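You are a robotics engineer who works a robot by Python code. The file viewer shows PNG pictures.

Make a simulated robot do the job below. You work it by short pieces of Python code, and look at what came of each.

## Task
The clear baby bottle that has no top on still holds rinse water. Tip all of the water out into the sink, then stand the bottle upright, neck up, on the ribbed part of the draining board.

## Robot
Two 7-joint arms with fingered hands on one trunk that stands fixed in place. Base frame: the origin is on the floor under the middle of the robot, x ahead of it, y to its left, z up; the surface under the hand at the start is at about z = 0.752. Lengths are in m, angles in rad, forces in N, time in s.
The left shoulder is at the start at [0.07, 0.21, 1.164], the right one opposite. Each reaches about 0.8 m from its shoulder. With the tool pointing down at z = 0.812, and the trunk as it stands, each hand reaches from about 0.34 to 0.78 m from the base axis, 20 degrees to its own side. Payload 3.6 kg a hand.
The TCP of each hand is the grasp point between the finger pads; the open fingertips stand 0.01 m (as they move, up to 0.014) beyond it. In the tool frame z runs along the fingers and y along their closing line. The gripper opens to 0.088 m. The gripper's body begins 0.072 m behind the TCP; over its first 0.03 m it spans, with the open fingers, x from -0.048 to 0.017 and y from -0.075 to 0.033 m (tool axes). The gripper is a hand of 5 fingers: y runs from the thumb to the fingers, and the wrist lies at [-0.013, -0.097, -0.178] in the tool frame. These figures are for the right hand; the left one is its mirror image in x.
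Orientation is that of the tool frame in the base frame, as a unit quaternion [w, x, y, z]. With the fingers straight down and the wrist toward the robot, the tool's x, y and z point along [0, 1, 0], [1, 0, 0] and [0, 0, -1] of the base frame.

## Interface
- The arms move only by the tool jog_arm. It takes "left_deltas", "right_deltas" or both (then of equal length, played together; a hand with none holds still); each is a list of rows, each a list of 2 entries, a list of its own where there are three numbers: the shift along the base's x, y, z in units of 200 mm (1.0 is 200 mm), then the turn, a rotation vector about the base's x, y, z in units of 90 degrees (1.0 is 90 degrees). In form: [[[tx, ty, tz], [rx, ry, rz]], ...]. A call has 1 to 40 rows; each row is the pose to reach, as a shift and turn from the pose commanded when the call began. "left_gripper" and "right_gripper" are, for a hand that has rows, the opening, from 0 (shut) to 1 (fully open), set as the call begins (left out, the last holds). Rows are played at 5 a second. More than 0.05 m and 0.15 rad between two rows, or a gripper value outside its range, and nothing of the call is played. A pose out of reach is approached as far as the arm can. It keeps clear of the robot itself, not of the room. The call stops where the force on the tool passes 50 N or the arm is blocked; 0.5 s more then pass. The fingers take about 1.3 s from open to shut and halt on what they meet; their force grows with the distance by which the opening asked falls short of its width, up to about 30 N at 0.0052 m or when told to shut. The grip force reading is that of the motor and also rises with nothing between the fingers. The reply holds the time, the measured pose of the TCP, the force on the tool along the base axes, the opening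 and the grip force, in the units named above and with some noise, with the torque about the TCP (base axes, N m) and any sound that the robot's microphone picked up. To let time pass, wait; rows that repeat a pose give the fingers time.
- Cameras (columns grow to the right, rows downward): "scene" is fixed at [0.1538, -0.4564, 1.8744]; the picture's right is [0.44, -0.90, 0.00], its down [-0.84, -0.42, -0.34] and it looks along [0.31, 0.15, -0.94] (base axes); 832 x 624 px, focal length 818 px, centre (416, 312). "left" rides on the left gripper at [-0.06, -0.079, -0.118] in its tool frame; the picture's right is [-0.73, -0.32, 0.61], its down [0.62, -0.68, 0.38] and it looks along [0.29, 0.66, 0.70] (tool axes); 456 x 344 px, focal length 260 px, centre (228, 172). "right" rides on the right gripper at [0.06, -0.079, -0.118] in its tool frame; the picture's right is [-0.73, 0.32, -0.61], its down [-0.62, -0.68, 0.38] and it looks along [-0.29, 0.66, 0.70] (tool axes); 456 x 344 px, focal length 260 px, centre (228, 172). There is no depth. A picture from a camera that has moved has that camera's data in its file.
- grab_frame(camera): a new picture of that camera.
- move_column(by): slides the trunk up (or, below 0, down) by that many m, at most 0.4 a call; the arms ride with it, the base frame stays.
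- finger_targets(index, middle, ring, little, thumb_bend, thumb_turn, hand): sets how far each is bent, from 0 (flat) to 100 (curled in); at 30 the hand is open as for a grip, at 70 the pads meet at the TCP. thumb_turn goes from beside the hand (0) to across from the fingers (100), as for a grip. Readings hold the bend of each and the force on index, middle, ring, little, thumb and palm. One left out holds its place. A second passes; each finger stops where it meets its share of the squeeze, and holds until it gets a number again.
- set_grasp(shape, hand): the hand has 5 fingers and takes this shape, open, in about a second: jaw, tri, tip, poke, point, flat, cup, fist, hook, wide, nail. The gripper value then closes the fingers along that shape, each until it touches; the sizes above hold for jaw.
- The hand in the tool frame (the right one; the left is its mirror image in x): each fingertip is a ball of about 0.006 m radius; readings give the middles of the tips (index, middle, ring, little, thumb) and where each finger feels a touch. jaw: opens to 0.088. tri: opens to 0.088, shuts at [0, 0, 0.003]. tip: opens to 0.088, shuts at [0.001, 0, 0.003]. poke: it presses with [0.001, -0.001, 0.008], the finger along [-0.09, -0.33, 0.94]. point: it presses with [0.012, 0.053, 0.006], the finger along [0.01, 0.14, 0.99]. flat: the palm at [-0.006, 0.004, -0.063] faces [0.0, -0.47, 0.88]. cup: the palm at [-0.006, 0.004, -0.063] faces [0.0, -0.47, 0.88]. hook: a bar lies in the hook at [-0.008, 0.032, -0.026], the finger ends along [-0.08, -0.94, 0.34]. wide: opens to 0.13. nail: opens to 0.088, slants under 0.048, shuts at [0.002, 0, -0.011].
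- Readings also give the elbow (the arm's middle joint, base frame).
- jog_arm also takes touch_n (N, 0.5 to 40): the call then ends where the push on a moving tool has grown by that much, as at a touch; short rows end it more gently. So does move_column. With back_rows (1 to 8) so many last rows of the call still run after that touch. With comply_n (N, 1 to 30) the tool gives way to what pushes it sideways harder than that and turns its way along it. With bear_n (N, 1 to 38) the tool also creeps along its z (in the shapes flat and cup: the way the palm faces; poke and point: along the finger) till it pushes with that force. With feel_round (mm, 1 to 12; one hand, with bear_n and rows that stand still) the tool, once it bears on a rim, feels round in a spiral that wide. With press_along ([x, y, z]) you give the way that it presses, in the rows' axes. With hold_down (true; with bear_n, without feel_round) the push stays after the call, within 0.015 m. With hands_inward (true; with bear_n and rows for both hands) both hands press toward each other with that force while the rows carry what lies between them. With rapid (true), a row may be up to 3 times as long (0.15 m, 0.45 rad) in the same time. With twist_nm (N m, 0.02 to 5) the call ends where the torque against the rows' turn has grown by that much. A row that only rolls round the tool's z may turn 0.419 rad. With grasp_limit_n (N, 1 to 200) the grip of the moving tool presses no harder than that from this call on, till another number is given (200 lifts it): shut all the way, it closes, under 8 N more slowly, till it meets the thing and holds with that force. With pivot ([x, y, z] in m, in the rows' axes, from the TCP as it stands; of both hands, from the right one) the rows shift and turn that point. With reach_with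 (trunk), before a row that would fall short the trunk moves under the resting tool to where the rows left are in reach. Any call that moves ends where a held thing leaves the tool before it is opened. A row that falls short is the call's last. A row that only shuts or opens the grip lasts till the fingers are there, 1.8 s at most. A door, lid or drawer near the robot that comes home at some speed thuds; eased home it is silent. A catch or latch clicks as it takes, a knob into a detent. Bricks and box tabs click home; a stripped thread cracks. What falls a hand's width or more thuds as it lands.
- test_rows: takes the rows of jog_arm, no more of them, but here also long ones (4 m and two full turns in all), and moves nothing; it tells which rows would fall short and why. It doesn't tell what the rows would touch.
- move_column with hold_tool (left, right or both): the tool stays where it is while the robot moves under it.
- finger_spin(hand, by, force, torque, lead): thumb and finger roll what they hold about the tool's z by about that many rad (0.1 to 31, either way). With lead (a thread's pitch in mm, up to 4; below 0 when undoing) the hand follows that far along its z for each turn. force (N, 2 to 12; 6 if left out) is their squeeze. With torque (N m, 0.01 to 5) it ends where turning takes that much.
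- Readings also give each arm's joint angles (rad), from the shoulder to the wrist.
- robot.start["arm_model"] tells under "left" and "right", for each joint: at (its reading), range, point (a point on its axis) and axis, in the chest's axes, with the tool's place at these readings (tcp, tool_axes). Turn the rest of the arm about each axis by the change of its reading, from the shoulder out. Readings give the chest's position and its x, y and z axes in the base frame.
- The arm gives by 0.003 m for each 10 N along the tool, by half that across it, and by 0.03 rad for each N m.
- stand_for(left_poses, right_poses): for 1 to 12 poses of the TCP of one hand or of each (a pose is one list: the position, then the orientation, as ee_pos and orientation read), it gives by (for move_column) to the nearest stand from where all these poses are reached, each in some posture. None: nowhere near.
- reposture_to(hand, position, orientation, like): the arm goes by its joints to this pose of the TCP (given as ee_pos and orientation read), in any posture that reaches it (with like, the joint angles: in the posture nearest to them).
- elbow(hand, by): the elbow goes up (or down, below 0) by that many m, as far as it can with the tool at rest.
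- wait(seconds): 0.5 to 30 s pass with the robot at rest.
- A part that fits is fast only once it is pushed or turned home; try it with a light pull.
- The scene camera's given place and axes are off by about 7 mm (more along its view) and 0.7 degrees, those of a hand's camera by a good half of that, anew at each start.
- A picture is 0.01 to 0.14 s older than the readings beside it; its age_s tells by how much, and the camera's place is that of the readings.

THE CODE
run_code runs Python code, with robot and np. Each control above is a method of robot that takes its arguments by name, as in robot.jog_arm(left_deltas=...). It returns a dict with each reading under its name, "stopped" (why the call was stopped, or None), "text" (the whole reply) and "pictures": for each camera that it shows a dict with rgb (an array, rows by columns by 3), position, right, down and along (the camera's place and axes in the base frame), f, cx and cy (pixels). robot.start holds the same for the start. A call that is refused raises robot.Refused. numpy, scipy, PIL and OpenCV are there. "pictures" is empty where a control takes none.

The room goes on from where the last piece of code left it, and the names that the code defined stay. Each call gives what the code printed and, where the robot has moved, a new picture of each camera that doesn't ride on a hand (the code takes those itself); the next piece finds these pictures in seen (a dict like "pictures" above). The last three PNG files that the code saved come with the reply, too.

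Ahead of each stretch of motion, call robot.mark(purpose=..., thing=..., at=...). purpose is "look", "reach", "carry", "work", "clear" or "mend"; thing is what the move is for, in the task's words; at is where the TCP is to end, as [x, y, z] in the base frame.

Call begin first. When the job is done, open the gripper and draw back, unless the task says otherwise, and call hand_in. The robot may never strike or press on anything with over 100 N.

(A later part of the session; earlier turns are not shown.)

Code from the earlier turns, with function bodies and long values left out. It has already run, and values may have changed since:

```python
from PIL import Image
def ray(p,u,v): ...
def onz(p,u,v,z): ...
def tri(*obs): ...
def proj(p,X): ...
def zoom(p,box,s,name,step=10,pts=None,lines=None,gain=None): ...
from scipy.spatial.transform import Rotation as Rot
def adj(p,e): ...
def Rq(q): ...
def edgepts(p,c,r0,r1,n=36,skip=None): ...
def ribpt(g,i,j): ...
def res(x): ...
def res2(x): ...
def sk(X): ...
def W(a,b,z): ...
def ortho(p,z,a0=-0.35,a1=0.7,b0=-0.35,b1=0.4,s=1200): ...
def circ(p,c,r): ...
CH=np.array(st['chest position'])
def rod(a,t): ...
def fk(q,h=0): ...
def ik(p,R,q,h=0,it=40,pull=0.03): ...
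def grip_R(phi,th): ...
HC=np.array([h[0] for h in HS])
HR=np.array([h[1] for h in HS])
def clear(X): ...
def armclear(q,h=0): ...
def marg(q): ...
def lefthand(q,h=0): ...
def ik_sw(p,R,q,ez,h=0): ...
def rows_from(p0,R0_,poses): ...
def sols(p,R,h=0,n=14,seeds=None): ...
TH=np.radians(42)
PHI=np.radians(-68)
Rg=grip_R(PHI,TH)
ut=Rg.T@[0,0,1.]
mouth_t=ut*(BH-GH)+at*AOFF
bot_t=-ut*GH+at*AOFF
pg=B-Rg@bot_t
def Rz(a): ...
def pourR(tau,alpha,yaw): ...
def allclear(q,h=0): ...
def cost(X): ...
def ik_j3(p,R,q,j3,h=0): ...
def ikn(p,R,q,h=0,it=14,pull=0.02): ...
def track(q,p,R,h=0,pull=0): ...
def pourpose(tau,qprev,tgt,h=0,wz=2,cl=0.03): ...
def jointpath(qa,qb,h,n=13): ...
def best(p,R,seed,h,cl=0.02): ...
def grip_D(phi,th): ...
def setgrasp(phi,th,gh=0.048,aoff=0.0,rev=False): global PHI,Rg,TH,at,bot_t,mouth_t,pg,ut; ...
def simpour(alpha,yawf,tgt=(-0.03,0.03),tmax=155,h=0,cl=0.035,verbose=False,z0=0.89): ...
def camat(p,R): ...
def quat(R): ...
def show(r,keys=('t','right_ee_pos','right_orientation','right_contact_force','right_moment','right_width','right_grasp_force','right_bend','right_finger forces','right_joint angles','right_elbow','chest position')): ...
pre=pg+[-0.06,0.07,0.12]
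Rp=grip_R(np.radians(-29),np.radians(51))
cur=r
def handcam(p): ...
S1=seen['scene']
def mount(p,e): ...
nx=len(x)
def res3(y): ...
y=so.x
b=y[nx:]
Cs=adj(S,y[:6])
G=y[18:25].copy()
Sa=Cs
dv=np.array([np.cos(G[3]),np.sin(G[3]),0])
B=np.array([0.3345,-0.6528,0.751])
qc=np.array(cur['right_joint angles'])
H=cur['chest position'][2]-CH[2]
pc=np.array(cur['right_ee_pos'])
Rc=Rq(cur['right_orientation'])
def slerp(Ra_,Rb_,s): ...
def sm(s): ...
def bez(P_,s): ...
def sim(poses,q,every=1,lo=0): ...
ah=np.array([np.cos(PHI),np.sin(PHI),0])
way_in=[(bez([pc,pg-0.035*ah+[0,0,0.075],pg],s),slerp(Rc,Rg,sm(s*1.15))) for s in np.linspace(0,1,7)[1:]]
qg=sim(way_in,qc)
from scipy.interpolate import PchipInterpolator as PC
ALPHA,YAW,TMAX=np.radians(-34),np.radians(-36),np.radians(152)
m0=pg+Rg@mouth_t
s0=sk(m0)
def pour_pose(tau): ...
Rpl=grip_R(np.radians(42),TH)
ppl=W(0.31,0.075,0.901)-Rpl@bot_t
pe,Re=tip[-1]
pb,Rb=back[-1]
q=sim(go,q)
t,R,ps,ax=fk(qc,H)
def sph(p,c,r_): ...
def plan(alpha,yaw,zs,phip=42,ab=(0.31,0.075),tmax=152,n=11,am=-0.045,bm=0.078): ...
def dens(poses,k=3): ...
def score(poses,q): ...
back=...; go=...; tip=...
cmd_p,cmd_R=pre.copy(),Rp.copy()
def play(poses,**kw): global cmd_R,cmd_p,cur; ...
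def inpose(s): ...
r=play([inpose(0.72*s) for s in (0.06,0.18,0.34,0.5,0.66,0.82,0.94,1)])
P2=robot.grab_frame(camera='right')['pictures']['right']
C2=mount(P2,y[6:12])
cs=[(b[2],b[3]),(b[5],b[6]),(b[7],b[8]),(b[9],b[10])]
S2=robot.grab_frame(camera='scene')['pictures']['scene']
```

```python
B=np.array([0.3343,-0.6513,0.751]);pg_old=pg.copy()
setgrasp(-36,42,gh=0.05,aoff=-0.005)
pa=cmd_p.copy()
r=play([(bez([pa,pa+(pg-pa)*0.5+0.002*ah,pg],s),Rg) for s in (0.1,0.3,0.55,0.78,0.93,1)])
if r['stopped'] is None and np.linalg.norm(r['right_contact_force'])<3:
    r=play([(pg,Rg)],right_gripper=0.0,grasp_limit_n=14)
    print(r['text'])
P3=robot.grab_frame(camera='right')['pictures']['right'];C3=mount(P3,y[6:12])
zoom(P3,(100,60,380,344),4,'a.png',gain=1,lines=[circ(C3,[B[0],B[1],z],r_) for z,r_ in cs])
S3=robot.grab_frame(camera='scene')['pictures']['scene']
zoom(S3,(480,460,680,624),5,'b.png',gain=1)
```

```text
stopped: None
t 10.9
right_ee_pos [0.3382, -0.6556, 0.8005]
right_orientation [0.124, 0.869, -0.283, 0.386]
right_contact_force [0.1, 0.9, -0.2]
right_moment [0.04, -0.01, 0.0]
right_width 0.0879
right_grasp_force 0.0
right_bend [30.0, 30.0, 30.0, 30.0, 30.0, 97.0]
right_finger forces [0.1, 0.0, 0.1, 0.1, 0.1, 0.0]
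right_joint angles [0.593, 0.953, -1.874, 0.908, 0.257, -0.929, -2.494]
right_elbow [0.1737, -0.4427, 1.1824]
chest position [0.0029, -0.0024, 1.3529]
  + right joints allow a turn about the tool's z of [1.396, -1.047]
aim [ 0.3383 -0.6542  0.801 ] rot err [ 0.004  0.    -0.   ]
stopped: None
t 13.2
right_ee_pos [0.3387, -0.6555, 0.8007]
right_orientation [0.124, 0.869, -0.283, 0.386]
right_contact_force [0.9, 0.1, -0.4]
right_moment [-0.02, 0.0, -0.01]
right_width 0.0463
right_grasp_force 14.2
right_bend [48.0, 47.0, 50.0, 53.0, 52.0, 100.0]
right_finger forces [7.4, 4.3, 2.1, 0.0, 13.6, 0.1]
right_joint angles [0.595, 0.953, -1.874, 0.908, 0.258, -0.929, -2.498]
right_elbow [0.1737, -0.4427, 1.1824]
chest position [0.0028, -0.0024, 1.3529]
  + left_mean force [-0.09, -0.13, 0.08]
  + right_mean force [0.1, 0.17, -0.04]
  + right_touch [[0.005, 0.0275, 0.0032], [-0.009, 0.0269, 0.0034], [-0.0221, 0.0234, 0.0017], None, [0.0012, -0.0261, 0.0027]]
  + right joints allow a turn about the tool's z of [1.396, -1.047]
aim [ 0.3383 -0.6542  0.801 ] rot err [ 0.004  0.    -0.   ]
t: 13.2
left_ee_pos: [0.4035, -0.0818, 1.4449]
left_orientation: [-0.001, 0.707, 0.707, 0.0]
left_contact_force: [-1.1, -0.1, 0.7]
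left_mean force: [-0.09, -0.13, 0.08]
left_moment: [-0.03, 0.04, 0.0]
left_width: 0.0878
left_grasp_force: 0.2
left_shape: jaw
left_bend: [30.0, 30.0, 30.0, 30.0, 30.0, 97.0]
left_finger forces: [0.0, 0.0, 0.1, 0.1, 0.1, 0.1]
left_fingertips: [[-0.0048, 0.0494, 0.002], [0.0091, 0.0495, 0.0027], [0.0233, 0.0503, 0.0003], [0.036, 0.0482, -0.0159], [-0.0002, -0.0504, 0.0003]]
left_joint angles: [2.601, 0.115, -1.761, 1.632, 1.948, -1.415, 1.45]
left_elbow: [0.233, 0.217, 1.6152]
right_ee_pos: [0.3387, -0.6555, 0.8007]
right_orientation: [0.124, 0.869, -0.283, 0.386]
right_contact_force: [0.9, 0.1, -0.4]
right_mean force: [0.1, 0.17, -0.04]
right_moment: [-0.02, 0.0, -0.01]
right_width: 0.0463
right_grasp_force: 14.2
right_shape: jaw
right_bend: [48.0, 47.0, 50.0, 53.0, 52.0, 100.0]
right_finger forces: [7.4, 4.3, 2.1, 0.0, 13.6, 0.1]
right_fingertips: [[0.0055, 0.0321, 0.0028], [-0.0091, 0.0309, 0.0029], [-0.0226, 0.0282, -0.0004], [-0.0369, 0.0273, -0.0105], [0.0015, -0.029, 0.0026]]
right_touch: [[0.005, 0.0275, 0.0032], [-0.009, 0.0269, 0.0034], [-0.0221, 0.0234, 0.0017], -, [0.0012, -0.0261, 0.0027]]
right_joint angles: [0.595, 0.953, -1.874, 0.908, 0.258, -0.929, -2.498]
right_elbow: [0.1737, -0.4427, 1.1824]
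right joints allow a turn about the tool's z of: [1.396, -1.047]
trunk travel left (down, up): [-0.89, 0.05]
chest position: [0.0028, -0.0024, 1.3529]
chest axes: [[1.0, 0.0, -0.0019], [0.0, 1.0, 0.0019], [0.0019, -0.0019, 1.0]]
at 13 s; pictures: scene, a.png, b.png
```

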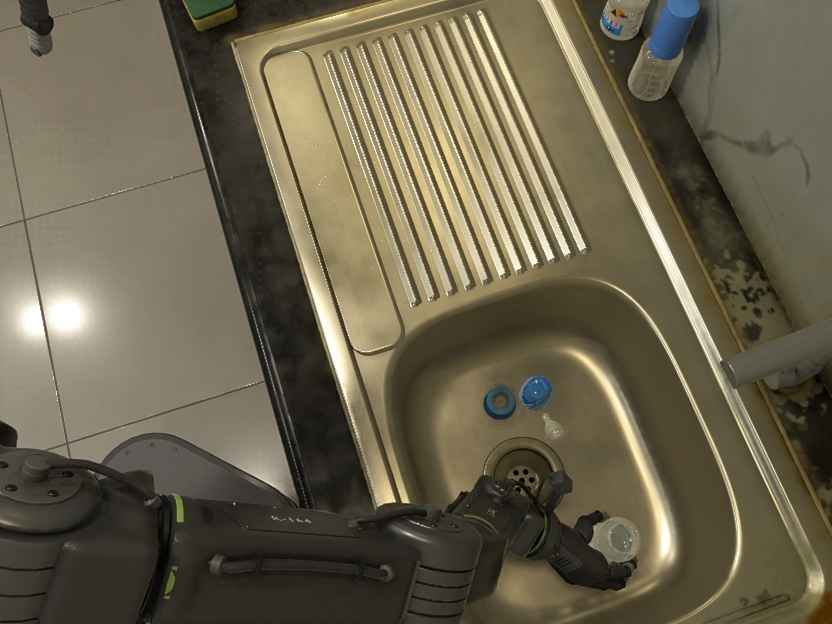

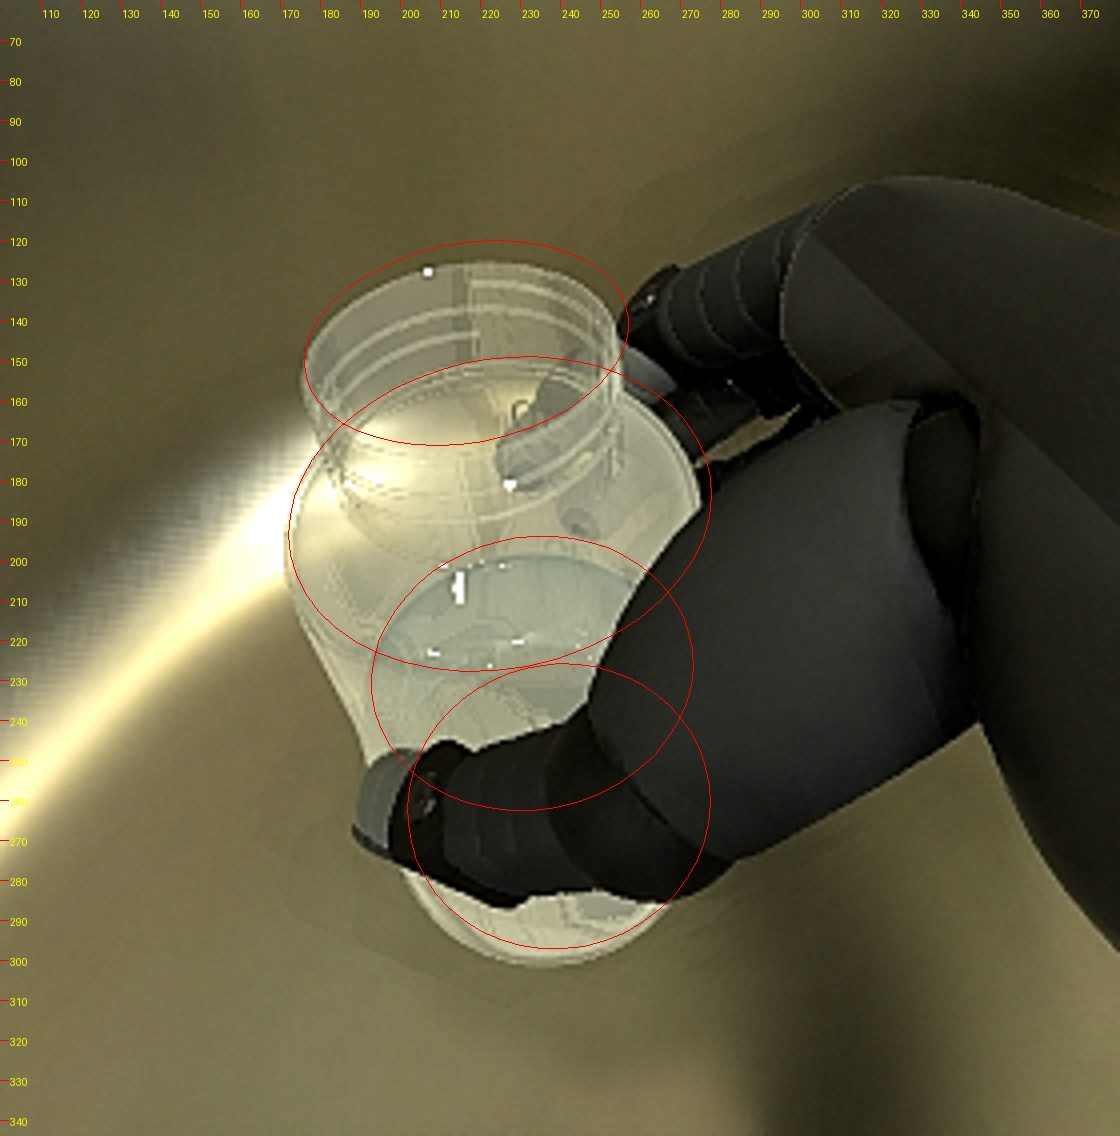

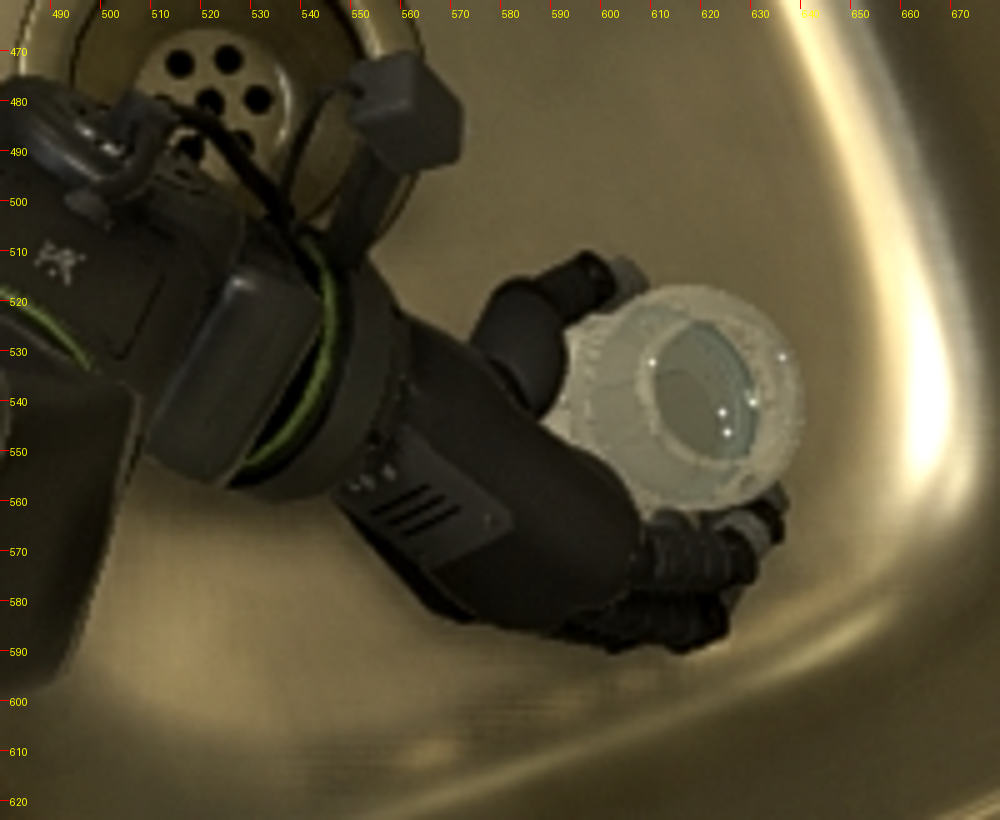

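```python
qg=np.array(cur['right_joint angles']);m0=pg+Rg@mouth_t;s0=sk(m0)
AL,YW,TMX=np.radians(-42),np.radians(-28),152
def pp(d,lift=0):
    a=PC([0,15,50,TMX],[s0[0]+0.005,-0.088,-0.05,-0.045])(d);b_=PC([0,50,TMX],[s0[1],0.078,0.078])(d)
    z=PC([0,20,50,80,100,120,TMX],[0.885,0.897,0.895,0.886,0.897,0.927,0.987])(d)
    R=pourR(np.radians(d),AL,YW*d/TMX);return W(float(a),float(b_),float(z))-R@mouth_t,R
lift=[(pg+[0,0,0.004],Rg),(pg+[0,0,0.013],Rg),(pg+0.001*dv+[0,0,0.023],Rg)]
tipA=[pp(d) for d in (1,4,9,15,22,29,36,43,50,57,63,68,72,76,79,82,85,88,91,94,96,98)]
tipB=[pp(d) for d in (100,103,106,110,114,118,122,126,131,136,141,145,149,151,152)]
def steps(poses,p,R):
    o=[]
    for p2,R2 in poses: o.append((np.linalg.norm(p2-p),Rot.from_matrix(R2@R.T).magnitude()));p,R=p2,R2
    return np.max(o,0)
print(steps(lift+tipA+tipB,cmd_p,cmd_R))
qe=sim(lift+tipA+tipB,qg,every=3)
print(robot.test_rows(right_deltas=rows_from(cmd_p,cmd_R,lift+tipA+tipB))['text'])
```

```text
[0.0163 0.1242]
0 [ 0.59  0.94 -1.87  0.89  0.26 -0.92 -2.5 ] e 0.0 m 0.5 hand 0.022 arm 0.033 13 bot -0.01 [ 0.18 -0.44  1.18] dn [-0.74  0.    0.67]
3 [ 0.66  1.05 -1.87  1.08  0.25 -0.99 -2.52] e 0.0 m 0.42 hand 0.034 arm 0.04 13 bot 0.017 [ 0.17 -0.46  1.21] dn [-0.74  0.02  0.67]
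6 [ 0.69  1.13 -1.82  1.21  0.26 -0.9  -2.41] e 0.0 m 0.51 hand 0.048 arm 0.058 13 bot 0.03 [ 0.17 -0.48  1.23] dn [-0.74  0.26  0.63]
9 [ 0.68  1.18 -1.72  1.28  0.19 -0.71 -2.15] e 0.0 m 0.7 hand 0.043 arm 0.073 13 bot 0.043 [ 0.16 -0.48  1.24] dn [-0.64  0.58  0.5 ]
12 [ 0.56  1.21 -1.57  1.29 -0.11 -0.52 -1.67] e 0.0 m 0.89 hand 0.046 arm 0.075 13 bot 0.063 [ 0.14 -0.49  1.24] dn [-0.46  0.83  0.3 ]
15 [ 0.37  1.2  -1.37  1.25 -0.53 -0.44 -1.15] e 0.0 m 0.97 hand 0.051 arm 0.066 13 bot 0.076 [ 0.13 -0.49  1.23] dn [-0.3   0.95  0.13]
18 [ 0.25  1.18 -1.22  1.22 -0.86 -0.44 -0.77] e 0.0 m 0.97 hand 0.06 arm 0.059 13 bot 0.076 [ 0.12 -0.48  1.22] dn [-0.17  0.98  0.02]
21 [ 0.19  1.18 -1.15  1.21 -1.1  -0.5  -0.46] e 0.0 m 0.92 hand 0.073 arm 0.054 13 bot 0.075 [ 0.11 -0.48  1.22] dn [-0.06  0.99 -0.09]
24 [ 0.16  1.17 -1.13  1.21 -1.23 -0.57 -0.26] e 0.0 m 0.85 hand 0.081 arm 0.05 13 bot 0.075 [ 0.11 -0.48  1.22] dn [ 0.03  0.98 -0.17]
27 [ 0.13  1.18 -1.11  1.21 -1.31 -0.67 -0.09] e 0.0 m 0.75 hand 0.081 arm 0.046 13 bot 0.075 [ 0.1  -0.48  1.22] dn [ 0.14  0.96 -0.26]
30 [ 0.1   1.19 -1.09  1.24 -1.37 -0.82  0.1 ] e 0.0 m 0.59 hand 0.081 arm 0.044 13 bot 0.086 [ 0.1  -0.49  1.22] dn [ 0.29  0.88 -0.38]
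33 [ 0.05  1.2  -1.04  1.26 -1.39 -0.99  0.24] e 0.0 m 0.42 hand 0.083 arm 0.042 13 bot 0.1 [ 0.09 -0.49  1.22] dn [ 0.43  0.75 -0.5 ]
36 [-0.11  1.16 -0.79  1.29 -1.46 -1.11  0.36] e 0.0 m 0.3 hand 0.099 arm 0.042 13 bot 0.065 [ 0.08 -0.48  1.21] dn [ 0.57  0.57 -0.59]
39 [-0.28  1.05 -0.45  1.31 -1.61 -1.07  0.4 ] e 0.0 m 0.35 hand 0.095 arm 0.043 13 bot 0.048 [ 0.05 -0.47  1.19] dn [ 0.62  0.47 -0.63]
every row is in reach
right fingertips at the last pose, as now bent (base frame): [[0.441, -0.6, 1.019], [0.444, -0.589, 1.028], [0.442, -0.577, 1.036], [0.438, -0.561, 1.038], [0.39, -0.609, 1.05]]
at 13 s; pictures: scene
```

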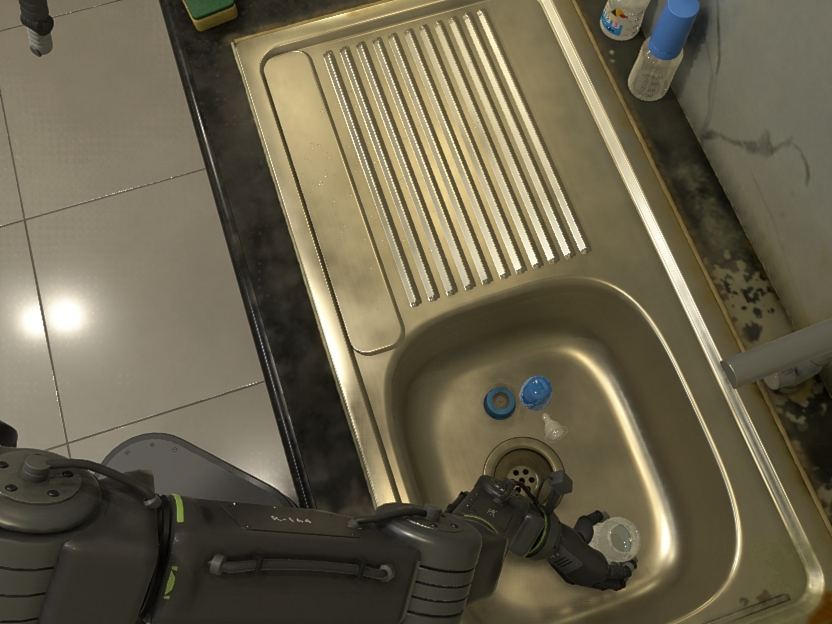

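```python
robot.mark(purpose="work",thing="tip the rinse water out of the baby bottle into the sink",at=[float(v) for v in tipB[-1][0]])
r=play(lift+tipA)
P4=robot.grab_frame(camera='right')['pictures']['right']
Image.fromarray(P4['rgb']).resize((1368,1032),Image.LANCZOS).save('a.png')
S4=robot.grab_frame(camera='scene')['pictures']['scene']
zoom(S4,(440,380,720,624),4,'b.png',gain=1)
```

```text
stopped: None
t 18.8
right_ee_pos [0.4365, -0.5809, 0.9037]
right_orientation [-0.457, 0.365, -0.53, 0.614]
right_contact_force [-0.7, 0.0, -0.6]
right_moment [0.02, 0.02, 0.04]
right_width 0.0461
right_grasp_force 14.5
right_bend [48.0, 47.0, 51.0, 53.0, 52.0, 100.0]
right_finger forces [7.5, 4.7, 1.7, 0.1, 13.5, 0.0]
right_joint angles [0.136, 1.194, -1.107, 1.25, -1.194, -0.574, -0.297]
right_elbow [0.1019, -0.4852, 1.2177]
chest position [0.0027, -0.0026, 1.3529]
  + right_touch [[0.0044, 0.0271, 0.0032], [-0.0097, 0.0267, 0.0032], [-0.0224, 0.0239, 0.0012], None, [0.0005, -0.0258, 0.0027]]
  + right joints allow a turn about the tool's z of [0.0, -1.745]
aim [ 0.4368 -0.5826  0.9034] rot err [ 0.001 -0.002 -0.002]
at 20 s; pictures: scene, a.png, b.png
```

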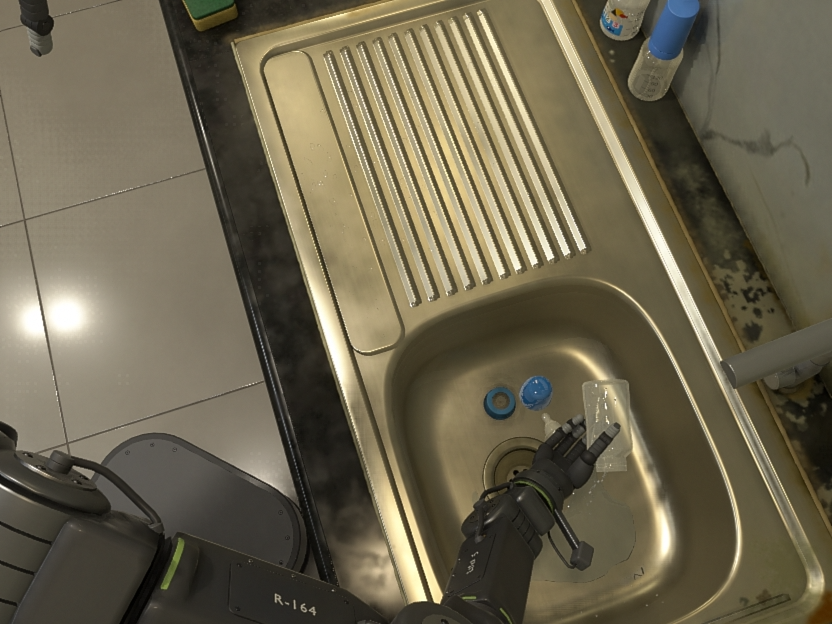

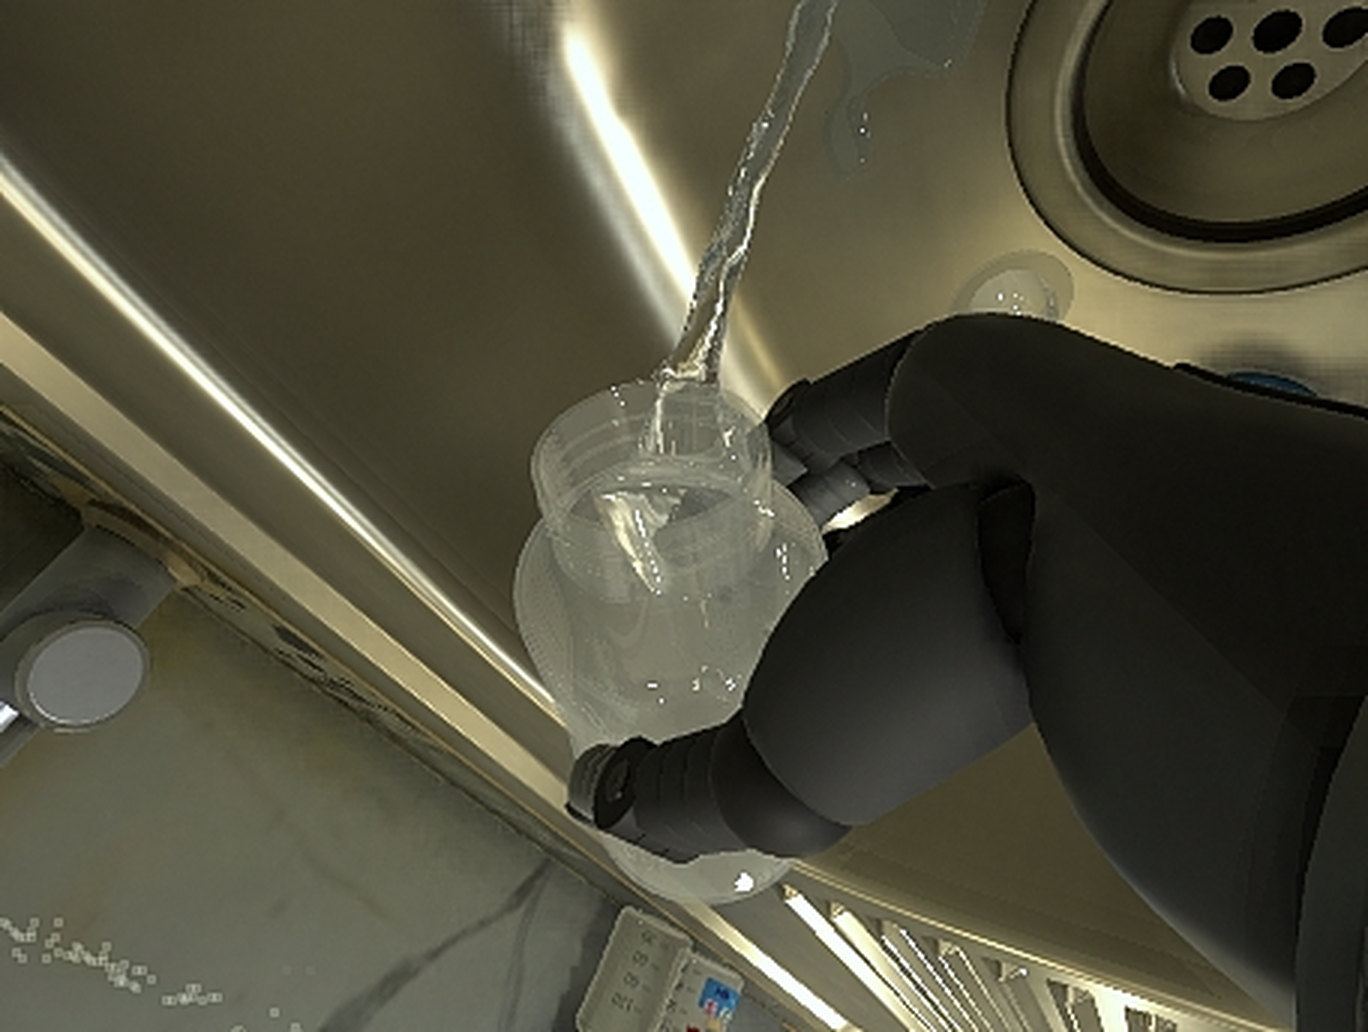

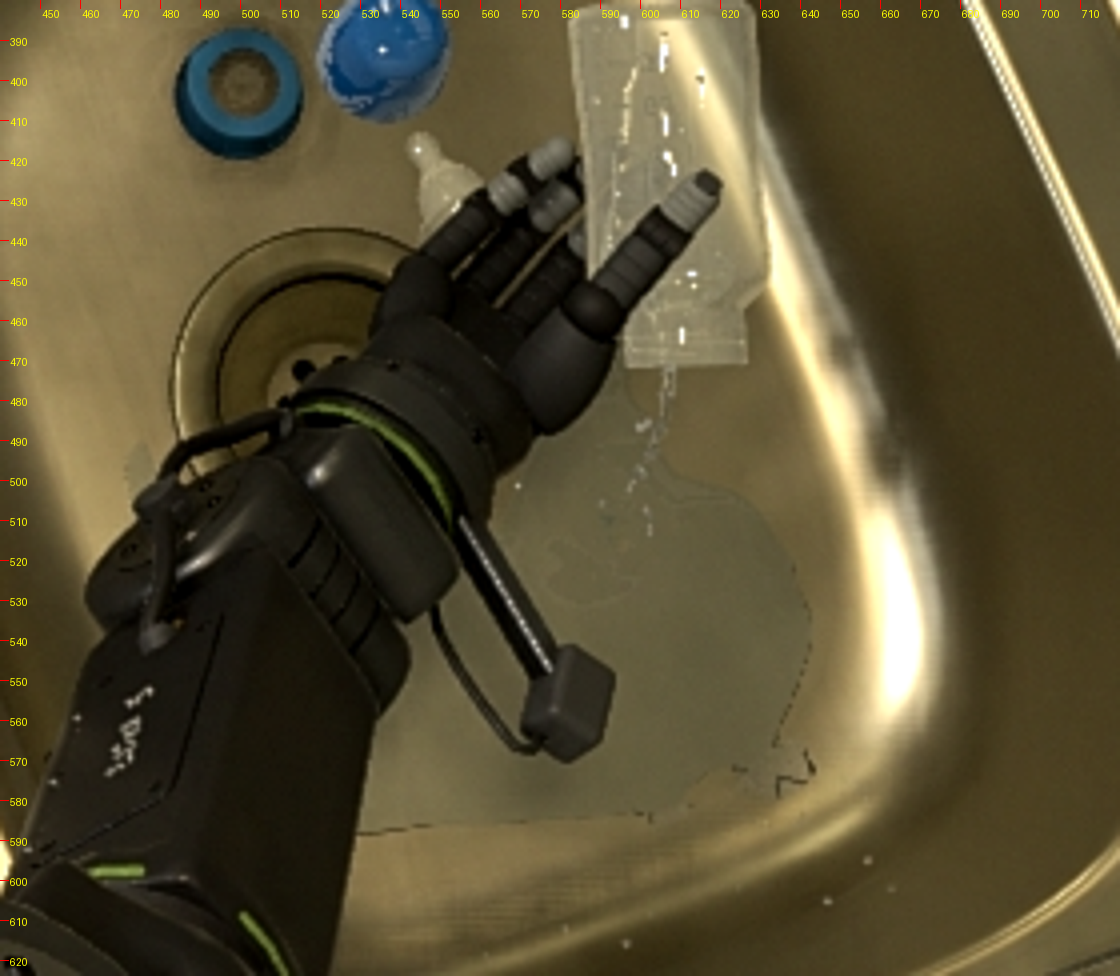

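```python
r=play(tipB)
r=robot.wait(seconds=2.0);cur=r;print(r.get('right_mean force'),r['t'])
P5=robot.grab_frame(camera='right')['pictures']['right']
Image.fromarray(P5['rgb']).resize((1368,1032),Image.LANCZOS).save('a.png')
S5=robot.grab_frame(camera='scene')['pictures']['scene']
zoom(S5,(480,340,760,584),4,'b.png',gain=1)
```

```text
stopped: None
t 25.8
right_ee_pos [0.4142, -0.6002, 1.0355]
right_orientation [0.646, 0.056, 0.43, -0.628]
right_contact_force [0.3, -0.2, 0.3]
right_moment [0.02, 0.01, -0.02]
right_width 0.0461
right_grasp_force 14.0
right_bend [48.0, 47.0, 51.0, 53.0, 52.0, 100.0]
right_finger forces [7.5, 4.6, 1.5, 0.1, 13.6, 0.0]
right_joint angles [0.019, 1.222, -0.991, 1.344, -1.344, -1.276, 0.408]
right_elbow [0.0901, -0.492, 1.2238]
chest position [0.0029, -0.0023, 1.3535]
  + right_touch [[0.0055, 0.0273, 0.0023], [-0.01, 0.0267, 0.002], [-0.0219, 0.0229, 0.0011], None, [-0.0004, -0.0259, 0.0026]]
  + right joints allow a turn about the tool's z of [0.698, -2.269]
aim [ 0.414  -0.6003  1.0349] rot err [0.004 0.002 0.001]
[-0.06, 0.04, -0.33] 28.0
at 28 s; pictures: scene, a.png, b.png
```

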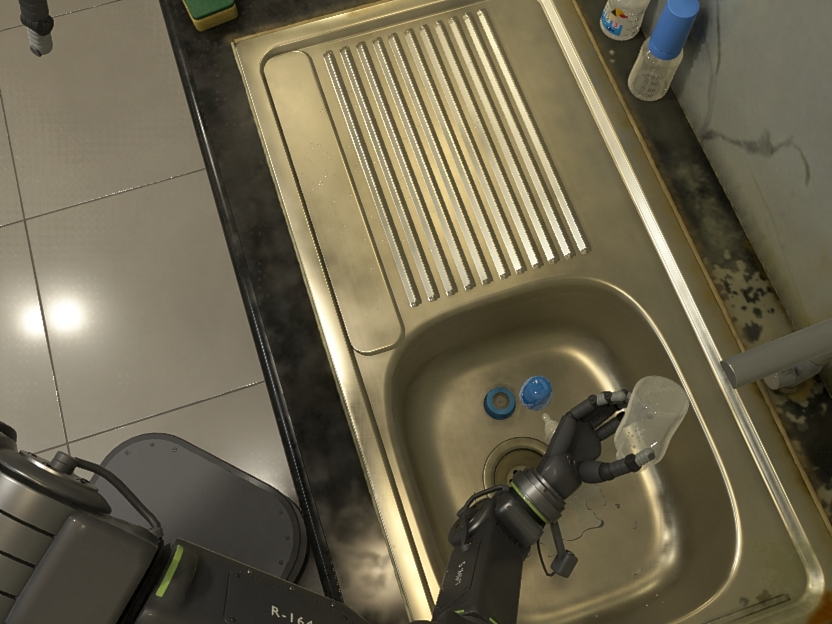

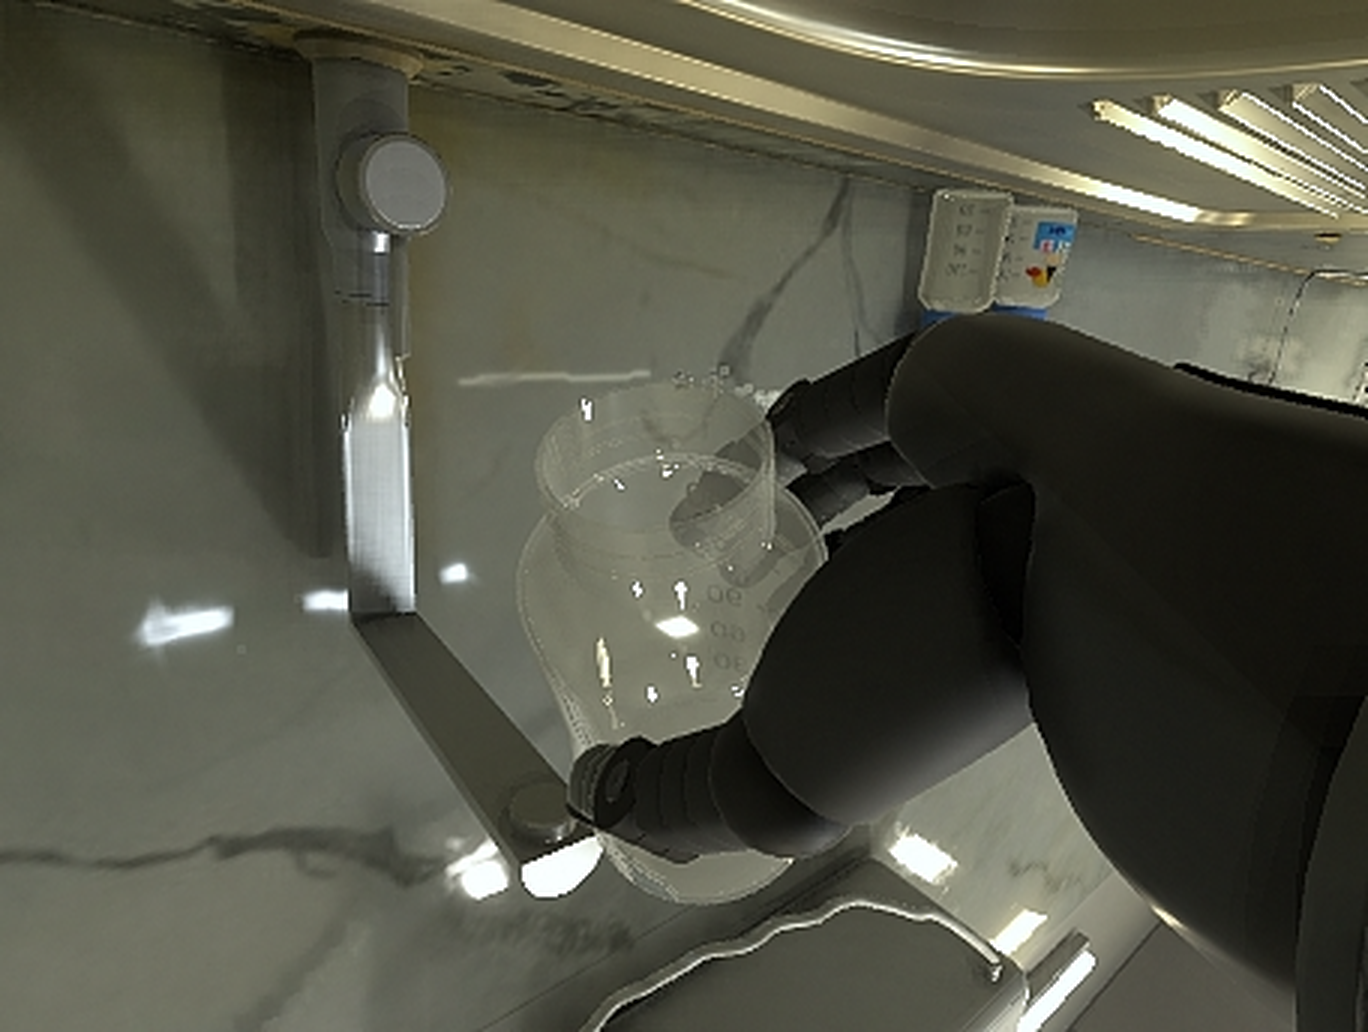

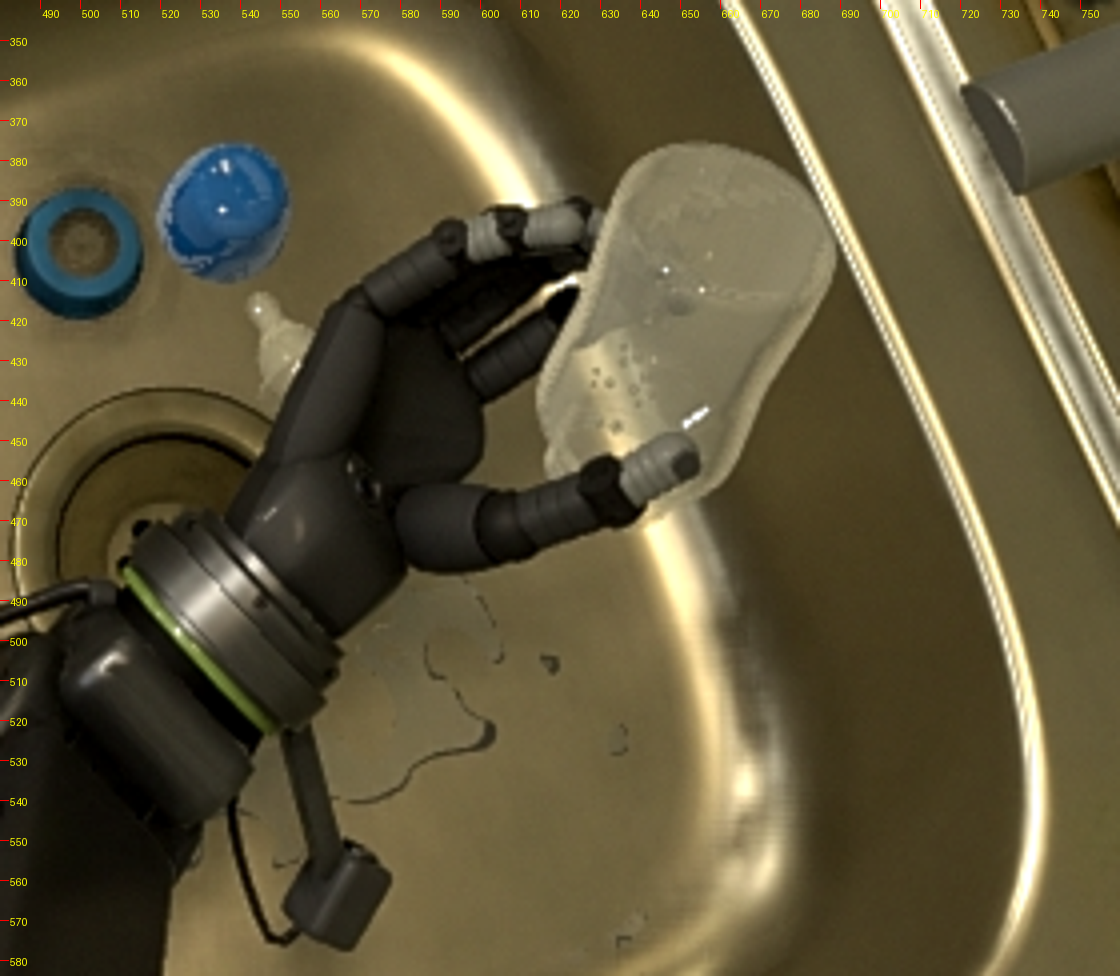

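```python
qe=np.array(cur['right_joint angles']);pe,Re=cmd_p.copy(),cmd_R.copy()
b0=sk(G[:3]);print(b0)
def ret_path(phip=45,a_t=0.33,gi=6.5,yaw1=25,zmid=0.915,amid=0.0,n1=22,n2=15,hover=0.022):
    Rpl=grip_R(np.radians(phip),TH);base=W(a_t,b0[1]+gi*G[4],0.901);ppl=base-Rpl@bot_t
    out=[]
    p1=W(0.06,0.075,0.955)
    for s in np.linspace(0,1,n1+1)[1:]:
        e=s if s>0.15 else s*s/0.3+0.075*(s/0.15)
        d=TMX*(1-e);R=pourR(np.radians(d),AL,YW*d/TMX+np.radians(yaw1)*s**3)
        out.append((bez([pe,W(-0.02,0.08,0.94),W(amid-0.03,0.08,zmid-0.03),p1],s),R))
    pb,Rb=out[-1];v=(out[-1][0]-out[-2][0]);v/=np.linalg.norm(v)
    for s in np.linspace(0,1,n2+1)[1:]:
        e=1-(1-s)**1.5
        out.append((bez([pb,pb+v*0.07,ppl+[0,0,0.075]-0.04*dv,ppl+[0,0,hover]],e),slerp(Rb,Rpl,min(1,1-(1-min(s*1.1,1))**1.4))))
    return out,ppl,Rpl,base
def score(poses,q):
    o=[]
    for p,R in poses:
        q,e=ikn(p,R,q,H,it=10);c=allclear(q,H);o.append((marg(q),-e,abs(q[5]),c[:10].min(),c[10:22].min(),c[22:].min()))
    return np.round(np.min(o[:-3],0),3),np.round(q,2)
for phip,yaw1,gi in ((45,25,6.5),(45,15,6.5),(50,20,6.5),(40,20,6.5),(45,20,7.5),(48,20,5.5)):
    out,ppl,Rpl,base=ret_path(phip=phip,yaw1=yaw1,gi=gi)
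    print(phip,yaw1,gi,steps(out,pe,Re),score(out,qe))
    print('   ',robot.test_rows(right_deltas=rows_from(pe,Re,out+[(ppl,Rpl)]))['text'].split('\n')[0][:250])
```

```text
[ 0.2394 -0.0783  0.8999]
45 25 6.5 [0.0293 0.1543] (array([ 0.006, -0.   ,  0.424,  0.052,  0.039,  0.02 ]), array([ 1.4 ,  0.78, -2.32,  1.22, -0.42, -0.41, -2.74]))
    every row is in reach
45 15 6.5 [0.0293 0.1543] (array([ 0.017, -0.   ,  0.443,  0.052,  0.039,  0.02 ]), array([ 1.4 ,  0.78, -2.32,  1.22, -0.42, -0.41, -2.74]))
    every row is in reach
50 20 6.5 [0.0293 0.1543] (array([ 0.008, -0.   ,  0.382,  0.052,  0.039,  0.02 ]), array([ 1.35,  0.82, -2.22,  1.17, -0.63, -0.3 , -2.64]))
    every row is in reach
40 20 6.5 [0.0293 0.1543] (array([ 0.017, -0.   ,  0.434,  0.052,  0.039,  0.02 ]), array([ 1.43,  0.76, -2.37,  1.25, -0.25, -0.5 , -2.8 ]))
    every row is in reach
45 20 7.5 [0.0294 0.1543] (array([ 0.014, -0.   ,  0.387,  0.052,  0.039,  0.02 ]), array([ 1.35,  0.77, -2.26,  1.08, -0.51, -0.31, -2.67]))
    every row is in reach
48 20 5.5 [0.0294 0.1543] (array([ 0.008, -0.   ,  0.434,  0.052,  0.039,  0.02 ]), array([ 1.42,  0.82, -2.33,  1.31, -0.46, -0.44, -2.75]))
    every row is in reach
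at 28 s; pictures: scene
```

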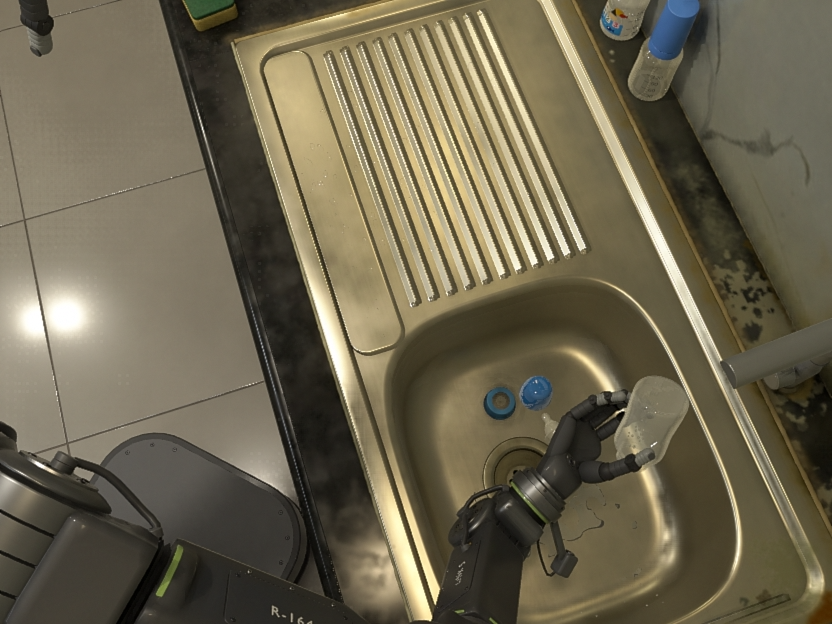

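```python
out,ppl,Rpl,base=ret_path(phip=46,yaw1=15,gi=6.5)
q=qe.copy()
for i,(p,R) in enumerate(out):
    q,e=ikn(p,R,q,H,it=10);c=allclear(q,H)
    if i%2==0 or i>17: print(i,np.round(sk(p),3),'tilt',round(np.degrees(np.arccos(np.clip((R@ut)[2],-1,1)))),np.round(q,2),round(marg(q),2),np.round([c[:10].min(),c[10:22].min(),c[22:].min()],3))
```

```text
0 [-0.024  0.091  1.022] tilt 147 [-0.03  1.19 -0.93  1.3  -1.39 -1.2   0.39] 0.21 [0.101 0.039 0.061]
2 [-0.023  0.088  0.999] tilt 132 [-0.1   1.25 -0.9   1.35 -1.39 -1.02  0.24] 0.4 [0.098 0.046 0.088]
4 [-0.022  0.086  0.977] tilt 117 [-0.1   1.31 -0.93  1.39 -1.34 -0.84  0.06] 0.57 [0.095 0.058 0.11 ]
6 [-0.021  0.084  0.959] tilt 104 [-0.08  1.35 -0.95  1.43 -1.23 -0.67 -0.17] 0.74 [0.099 0.072 0.1  ]
8 [-0.018  0.082  0.944] tilt 90 [-0.04  1.38 -0.97  1.47 -1.   -0.52 -0.54] 0.89 [0.102 0.087 0.095]
10 [-0.014  0.081  0.933] tilt 76 [ 0.07  1.4  -1.04  1.51 -0.59 -0.44 -1.1 ] 0.97 [0.104 0.101 0.094]
12 [-0.008  0.08   0.926] tilt 62 [ 0.24  1.4  -1.17  1.54 -0.13 -0.49 -1.72] 0.92 [0.105 0.111 0.097]
14 [0.001 0.079 0.923] tilt 48 [ 0.37  1.38 -1.24  1.57  0.14 -0.65 -2.18] 0.77 [0.105 0.104 0.1  ]
16 [0.013 0.078 0.926] tilt 35 [ 0.46  1.34 -1.27  1.59  0.24 -0.85 -2.49] 0.51 [0.104 0.096 0.102]
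18 [0.028 0.077 0.933] tilt 21 [ 0.58  1.29 -1.36  1.61  0.24 -1.06 -2.71] 0.29 [0.1   0.109 0.104]
19 [0.038 0.076 0.939] tilt 14 [ 0.67  1.26 -1.45  1.62  0.22 -1.16 -2.79] 0.21 [0.1   0.121 0.104]
20 [0.048 0.076 0.946] tilt 7 [ 0.78  1.23 -1.57  1.63  0.2  -1.25 -2.86] 0.14 [0.101 0.121 0.104]
21 [0.06  0.075 0.955] tilt 0 [ 0.91  1.2  -1.73  1.64  0.18 -1.34 -2.92] 0.08 [0.105 0.118 0.104]
22 [0.08  0.074 0.967] tilt 0 [ 1.04  1.22 -1.87  1.69  0.14 -1.28 -2.93] 0.07 [0.1   0.128 0.107]
23 [0.104 0.074 0.977] tilt 0 [ 1.19  1.21 -2.02  1.72  0.11 -1.21 -2.95] 0.05 [0.089 0.137 0.093]
24 [0.132 0.074 0.986] tilt 0 [ 1.34  1.18 -2.18  1.73  0.1  -1.15 -2.95] 0.05 [0.08  0.137 0.071]
25 [0.16  0.074 0.993] tilt 0 [ 1.42  1.14 -2.26  1.72  0.08 -1.08 -2.97] 0.04 [0.076 0.128 0.051]
26 [0.188 0.074 0.998] tilt 0 [ 1.48  1.1  -2.31  1.7   0.06 -1.   -2.98] 0.02 [0.077 0.119 0.037]
27 [0.215 0.074 1.001] tilt 0 [ 1.51  1.05 -2.35  1.66  0.03 -0.92 -2.99] 0.02 [0.071 0.112 0.031]
28 [0.24  0.074 1.002] tilt 0 [ 1.54  1.   -2.38  1.62  0.   -0.84 -2.98] 0.02 [0.064 0.106 0.037]
29 [0.263 0.075 1.001] tilt 0 [ 1.55  0.95 -2.41  1.56 -0.04 -0.76 -2.96] 0.04 [0.064 0.102 0.036]
30 [0.282 0.075 0.999] tilt 0 [ 1.55  0.91 -2.42  1.5  -0.09 -0.68 -2.93] 0.08 [0.066 0.098 0.034]
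31 [0.298 0.075 0.995] tilt 0 [ 1.53  0.87 -2.42  1.44 -0.16 -0.6  -2.89] 0.11 [0.062 0.1   0.03 ]
32 [0.311 0.075 0.99 ] tilt 0 [ 1.5   0.85 -2.4   1.37 -0.24 -0.53 -2.84] 0.16 [0.057 0.095 0.025]
33 [0.321 0.075 0.985] tilt 0 [ 1.47  0.83 -2.37  1.31 -0.33 -0.46 -2.8 ] 0.2 [0.052 0.09  0.02 ]
34 [0.328 0.075 0.98 ] tilt 0 [ 1.43  0.81 -2.33  1.26 -0.41 -0.41 -2.75] 0.23 [0.047 0.085 0.015]
35 [0.333 0.075 0.976] tilt 0 [ 1.4   0.8  -2.31  1.22 -0.45 -0.39 -2.73] 0.26 [0.043 0.08  0.011]
36 [0.335 0.075 0.973] tilt 0 [ 1.39  0.79 -2.3   1.21 -0.45 -0.39 -2.72] 0.26 [0.04  0.078 0.008]
at 28 s; pictures: none, as the robot has not moved
```

```python
PHIP=47;base=W(0.33,b0[1]+6.5*G[4],0.901);Rpl=grip_R(np.radians(PHIP),TH);ppl=base-Rpl@bot_t
se,sp=sk(pe),sk(ppl);yf=PHIP-np.degrees(PHI)
K=[0,2,8,14,19,24,29,34,37,39]
A_=PC(K,[se[0],-0.023,-0.021,-0.002,0.045,0.14,0.245,0.315,sp[0]-0.002,sp[0]])
B_=PC(K,[se[1],0.091,0.084,0.08,0.076,0.075,0.075,sp[1],sp[1],sp[1]])
Z_=PC(K,[se[2],1.024,0.965,0.935,0.947,0.985,1.002,0.993,sp[2]+0.028,sp[2]+0.022])
D_=PC(K,[152,145,104,61,33,18,9,2,0,0])
Y_=PC(K,[-28,-27,-19,-9,5,31,58,78,yf-0.3,yf])
out=[(W(float(A_(k)),float(B_(k)),float(Z_(k))),pourR(np.radians(float(D_(k))),AL,np.radians(float(Y_(k))))) for k in range(1,40)]
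print(steps(out,pe,Re),Rot.from_matrix(out[-1][1]@Rpl.T).magnitude())
q=qe.copy()
for i,(p,R) in enumerate(out):
    q,e=ikn(p,R,q,H,it=10);c=allclear(q,H)
    if i%2==0: print(i,np.round(sk(p),3),np.round(q,2),round(marg(q),2),np.round([c[:10].min(),c[10:22].min(),c[22:].min(),lefthand(q,H)],3))
print(robot.test_rows(right_deltas=rows_from(pe,Re,out+[(ppl,Rpl)]))['text'].split('\n')[0][:250])
```

```text
[0.0228 0.1356] 0.0
0 [-0.024  0.092  1.03 ] [-0.03  1.2  -0.92  1.32 -1.38 -1.22  0.39] 0.2 [0.096 0.043 0.053 0.304]
2 [-0.023  0.09   1.016] [-0.12  1.22 -0.83  1.35 -1.4  -1.09  0.3 ] 0.33 [0.1   0.046 0.069 0.305]
4 [-0.022  0.087  0.994] [-0.15  1.28 -0.84  1.39 -1.37 -0.93  0.16] 0.48 [0.097 0.054 0.094 0.303]
6 [-0.021  0.085  0.973] [-0.14  1.34 -0.87  1.43 -1.29 -0.76 -0.05] 0.66 [0.097 0.067 0.107 0.298]
8 [-0.02   0.083  0.958] [-0.12  1.39 -0.89  1.48 -1.1  -0.59 -0.36] 0.82 [0.101 0.085 0.099 0.294]
10 [-0.015  0.082  0.945] [-0.03  1.41 -0.94  1.53 -0.72 -0.47 -0.9 ] 0.94 [0.104 0.102 0.095 0.29 ]
12 [-0.007  0.081  0.936] [ 0.14  1.42 -1.05  1.56 -0.22 -0.49 -1.56] 0.93 [0.106 0.113 0.095 0.287]
14 [0.004 0.079 0.936] [ 0.28  1.41 -1.13  1.6   0.1  -0.61 -2.05] 0.81 [0.107 0.105 0.099 0.284]
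16 [0.022 0.077 0.94 ] [ 0.37  1.38 -1.16  1.64  0.24 -0.78 -2.4 ] 0.61 [0.106 0.091 0.103 0.282]
18 [0.045 0.076 0.947] [ 0.46  1.34 -1.19  1.66  0.27 -0.91 -2.63] 0.37 [0.103 0.094 0.106 0.28 ]
20 [0.078 0.075 0.961] [ 0.61  1.32 -1.31  1.69  0.26 -0.96 -2.81] 0.19 [0.1   0.111 0.102 0.276]
22 [0.119 0.075 0.979] [ 0.85  1.3  -1.53  1.72  0.24 -0.95 -2.96] 0.04 [0.094 0.138 0.071 0.267]
24 [0.161 0.075 0.99 ] [ 1.19  1.24 -1.9   1.7   0.21 -0.89 -3.  ] 0.0 [0.086 0.129 0.044 0.253]
26 [0.206 0.075 0.998] [ 1.51  1.12 -2.29  1.66  0.16 -0.77 -2.97] 0.04 [0.065 0.116 0.03  0.23 ]
28 [0.245 0.075 1.002] [ 1.58  1.02 -2.4   1.58  0.08 -0.66 -2.95] 0.06 [0.056 0.108 0.037 0.216]
30 [0.278 0.075 1.   ] [ 1.58  0.93 -2.44  1.49 -0.06 -0.56 -2.9 ] 0.1 [0.062 0.101 0.035 0.207]
32 [0.305 0.075 0.996] [ 1.53  0.87 -2.42  1.39 -0.22 -0.47 -2.83] 0.15 [0.06  0.101 0.031 0.203]
34 [0.323 0.075 0.989] [ 1.48  0.83 -2.37  1.3  -0.36 -0.41 -2.77] 0.2 [0.055 0.094 0.024 0.203]
36 [0.333 0.075 0.979] [ 1.41  0.81 -2.31  1.23 -0.47 -0.38 -2.72] 0.26 [0.046 0.084 0.014 0.206]
38 [0.335 0.075 0.973] [ 1.38  0.8  -2.29  1.2  -0.5  -0.37 -2.7 ] 0.28 [0.04  0.078 0.008 0.207]
every row is in reach
at 28 s; pictures: scene
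```

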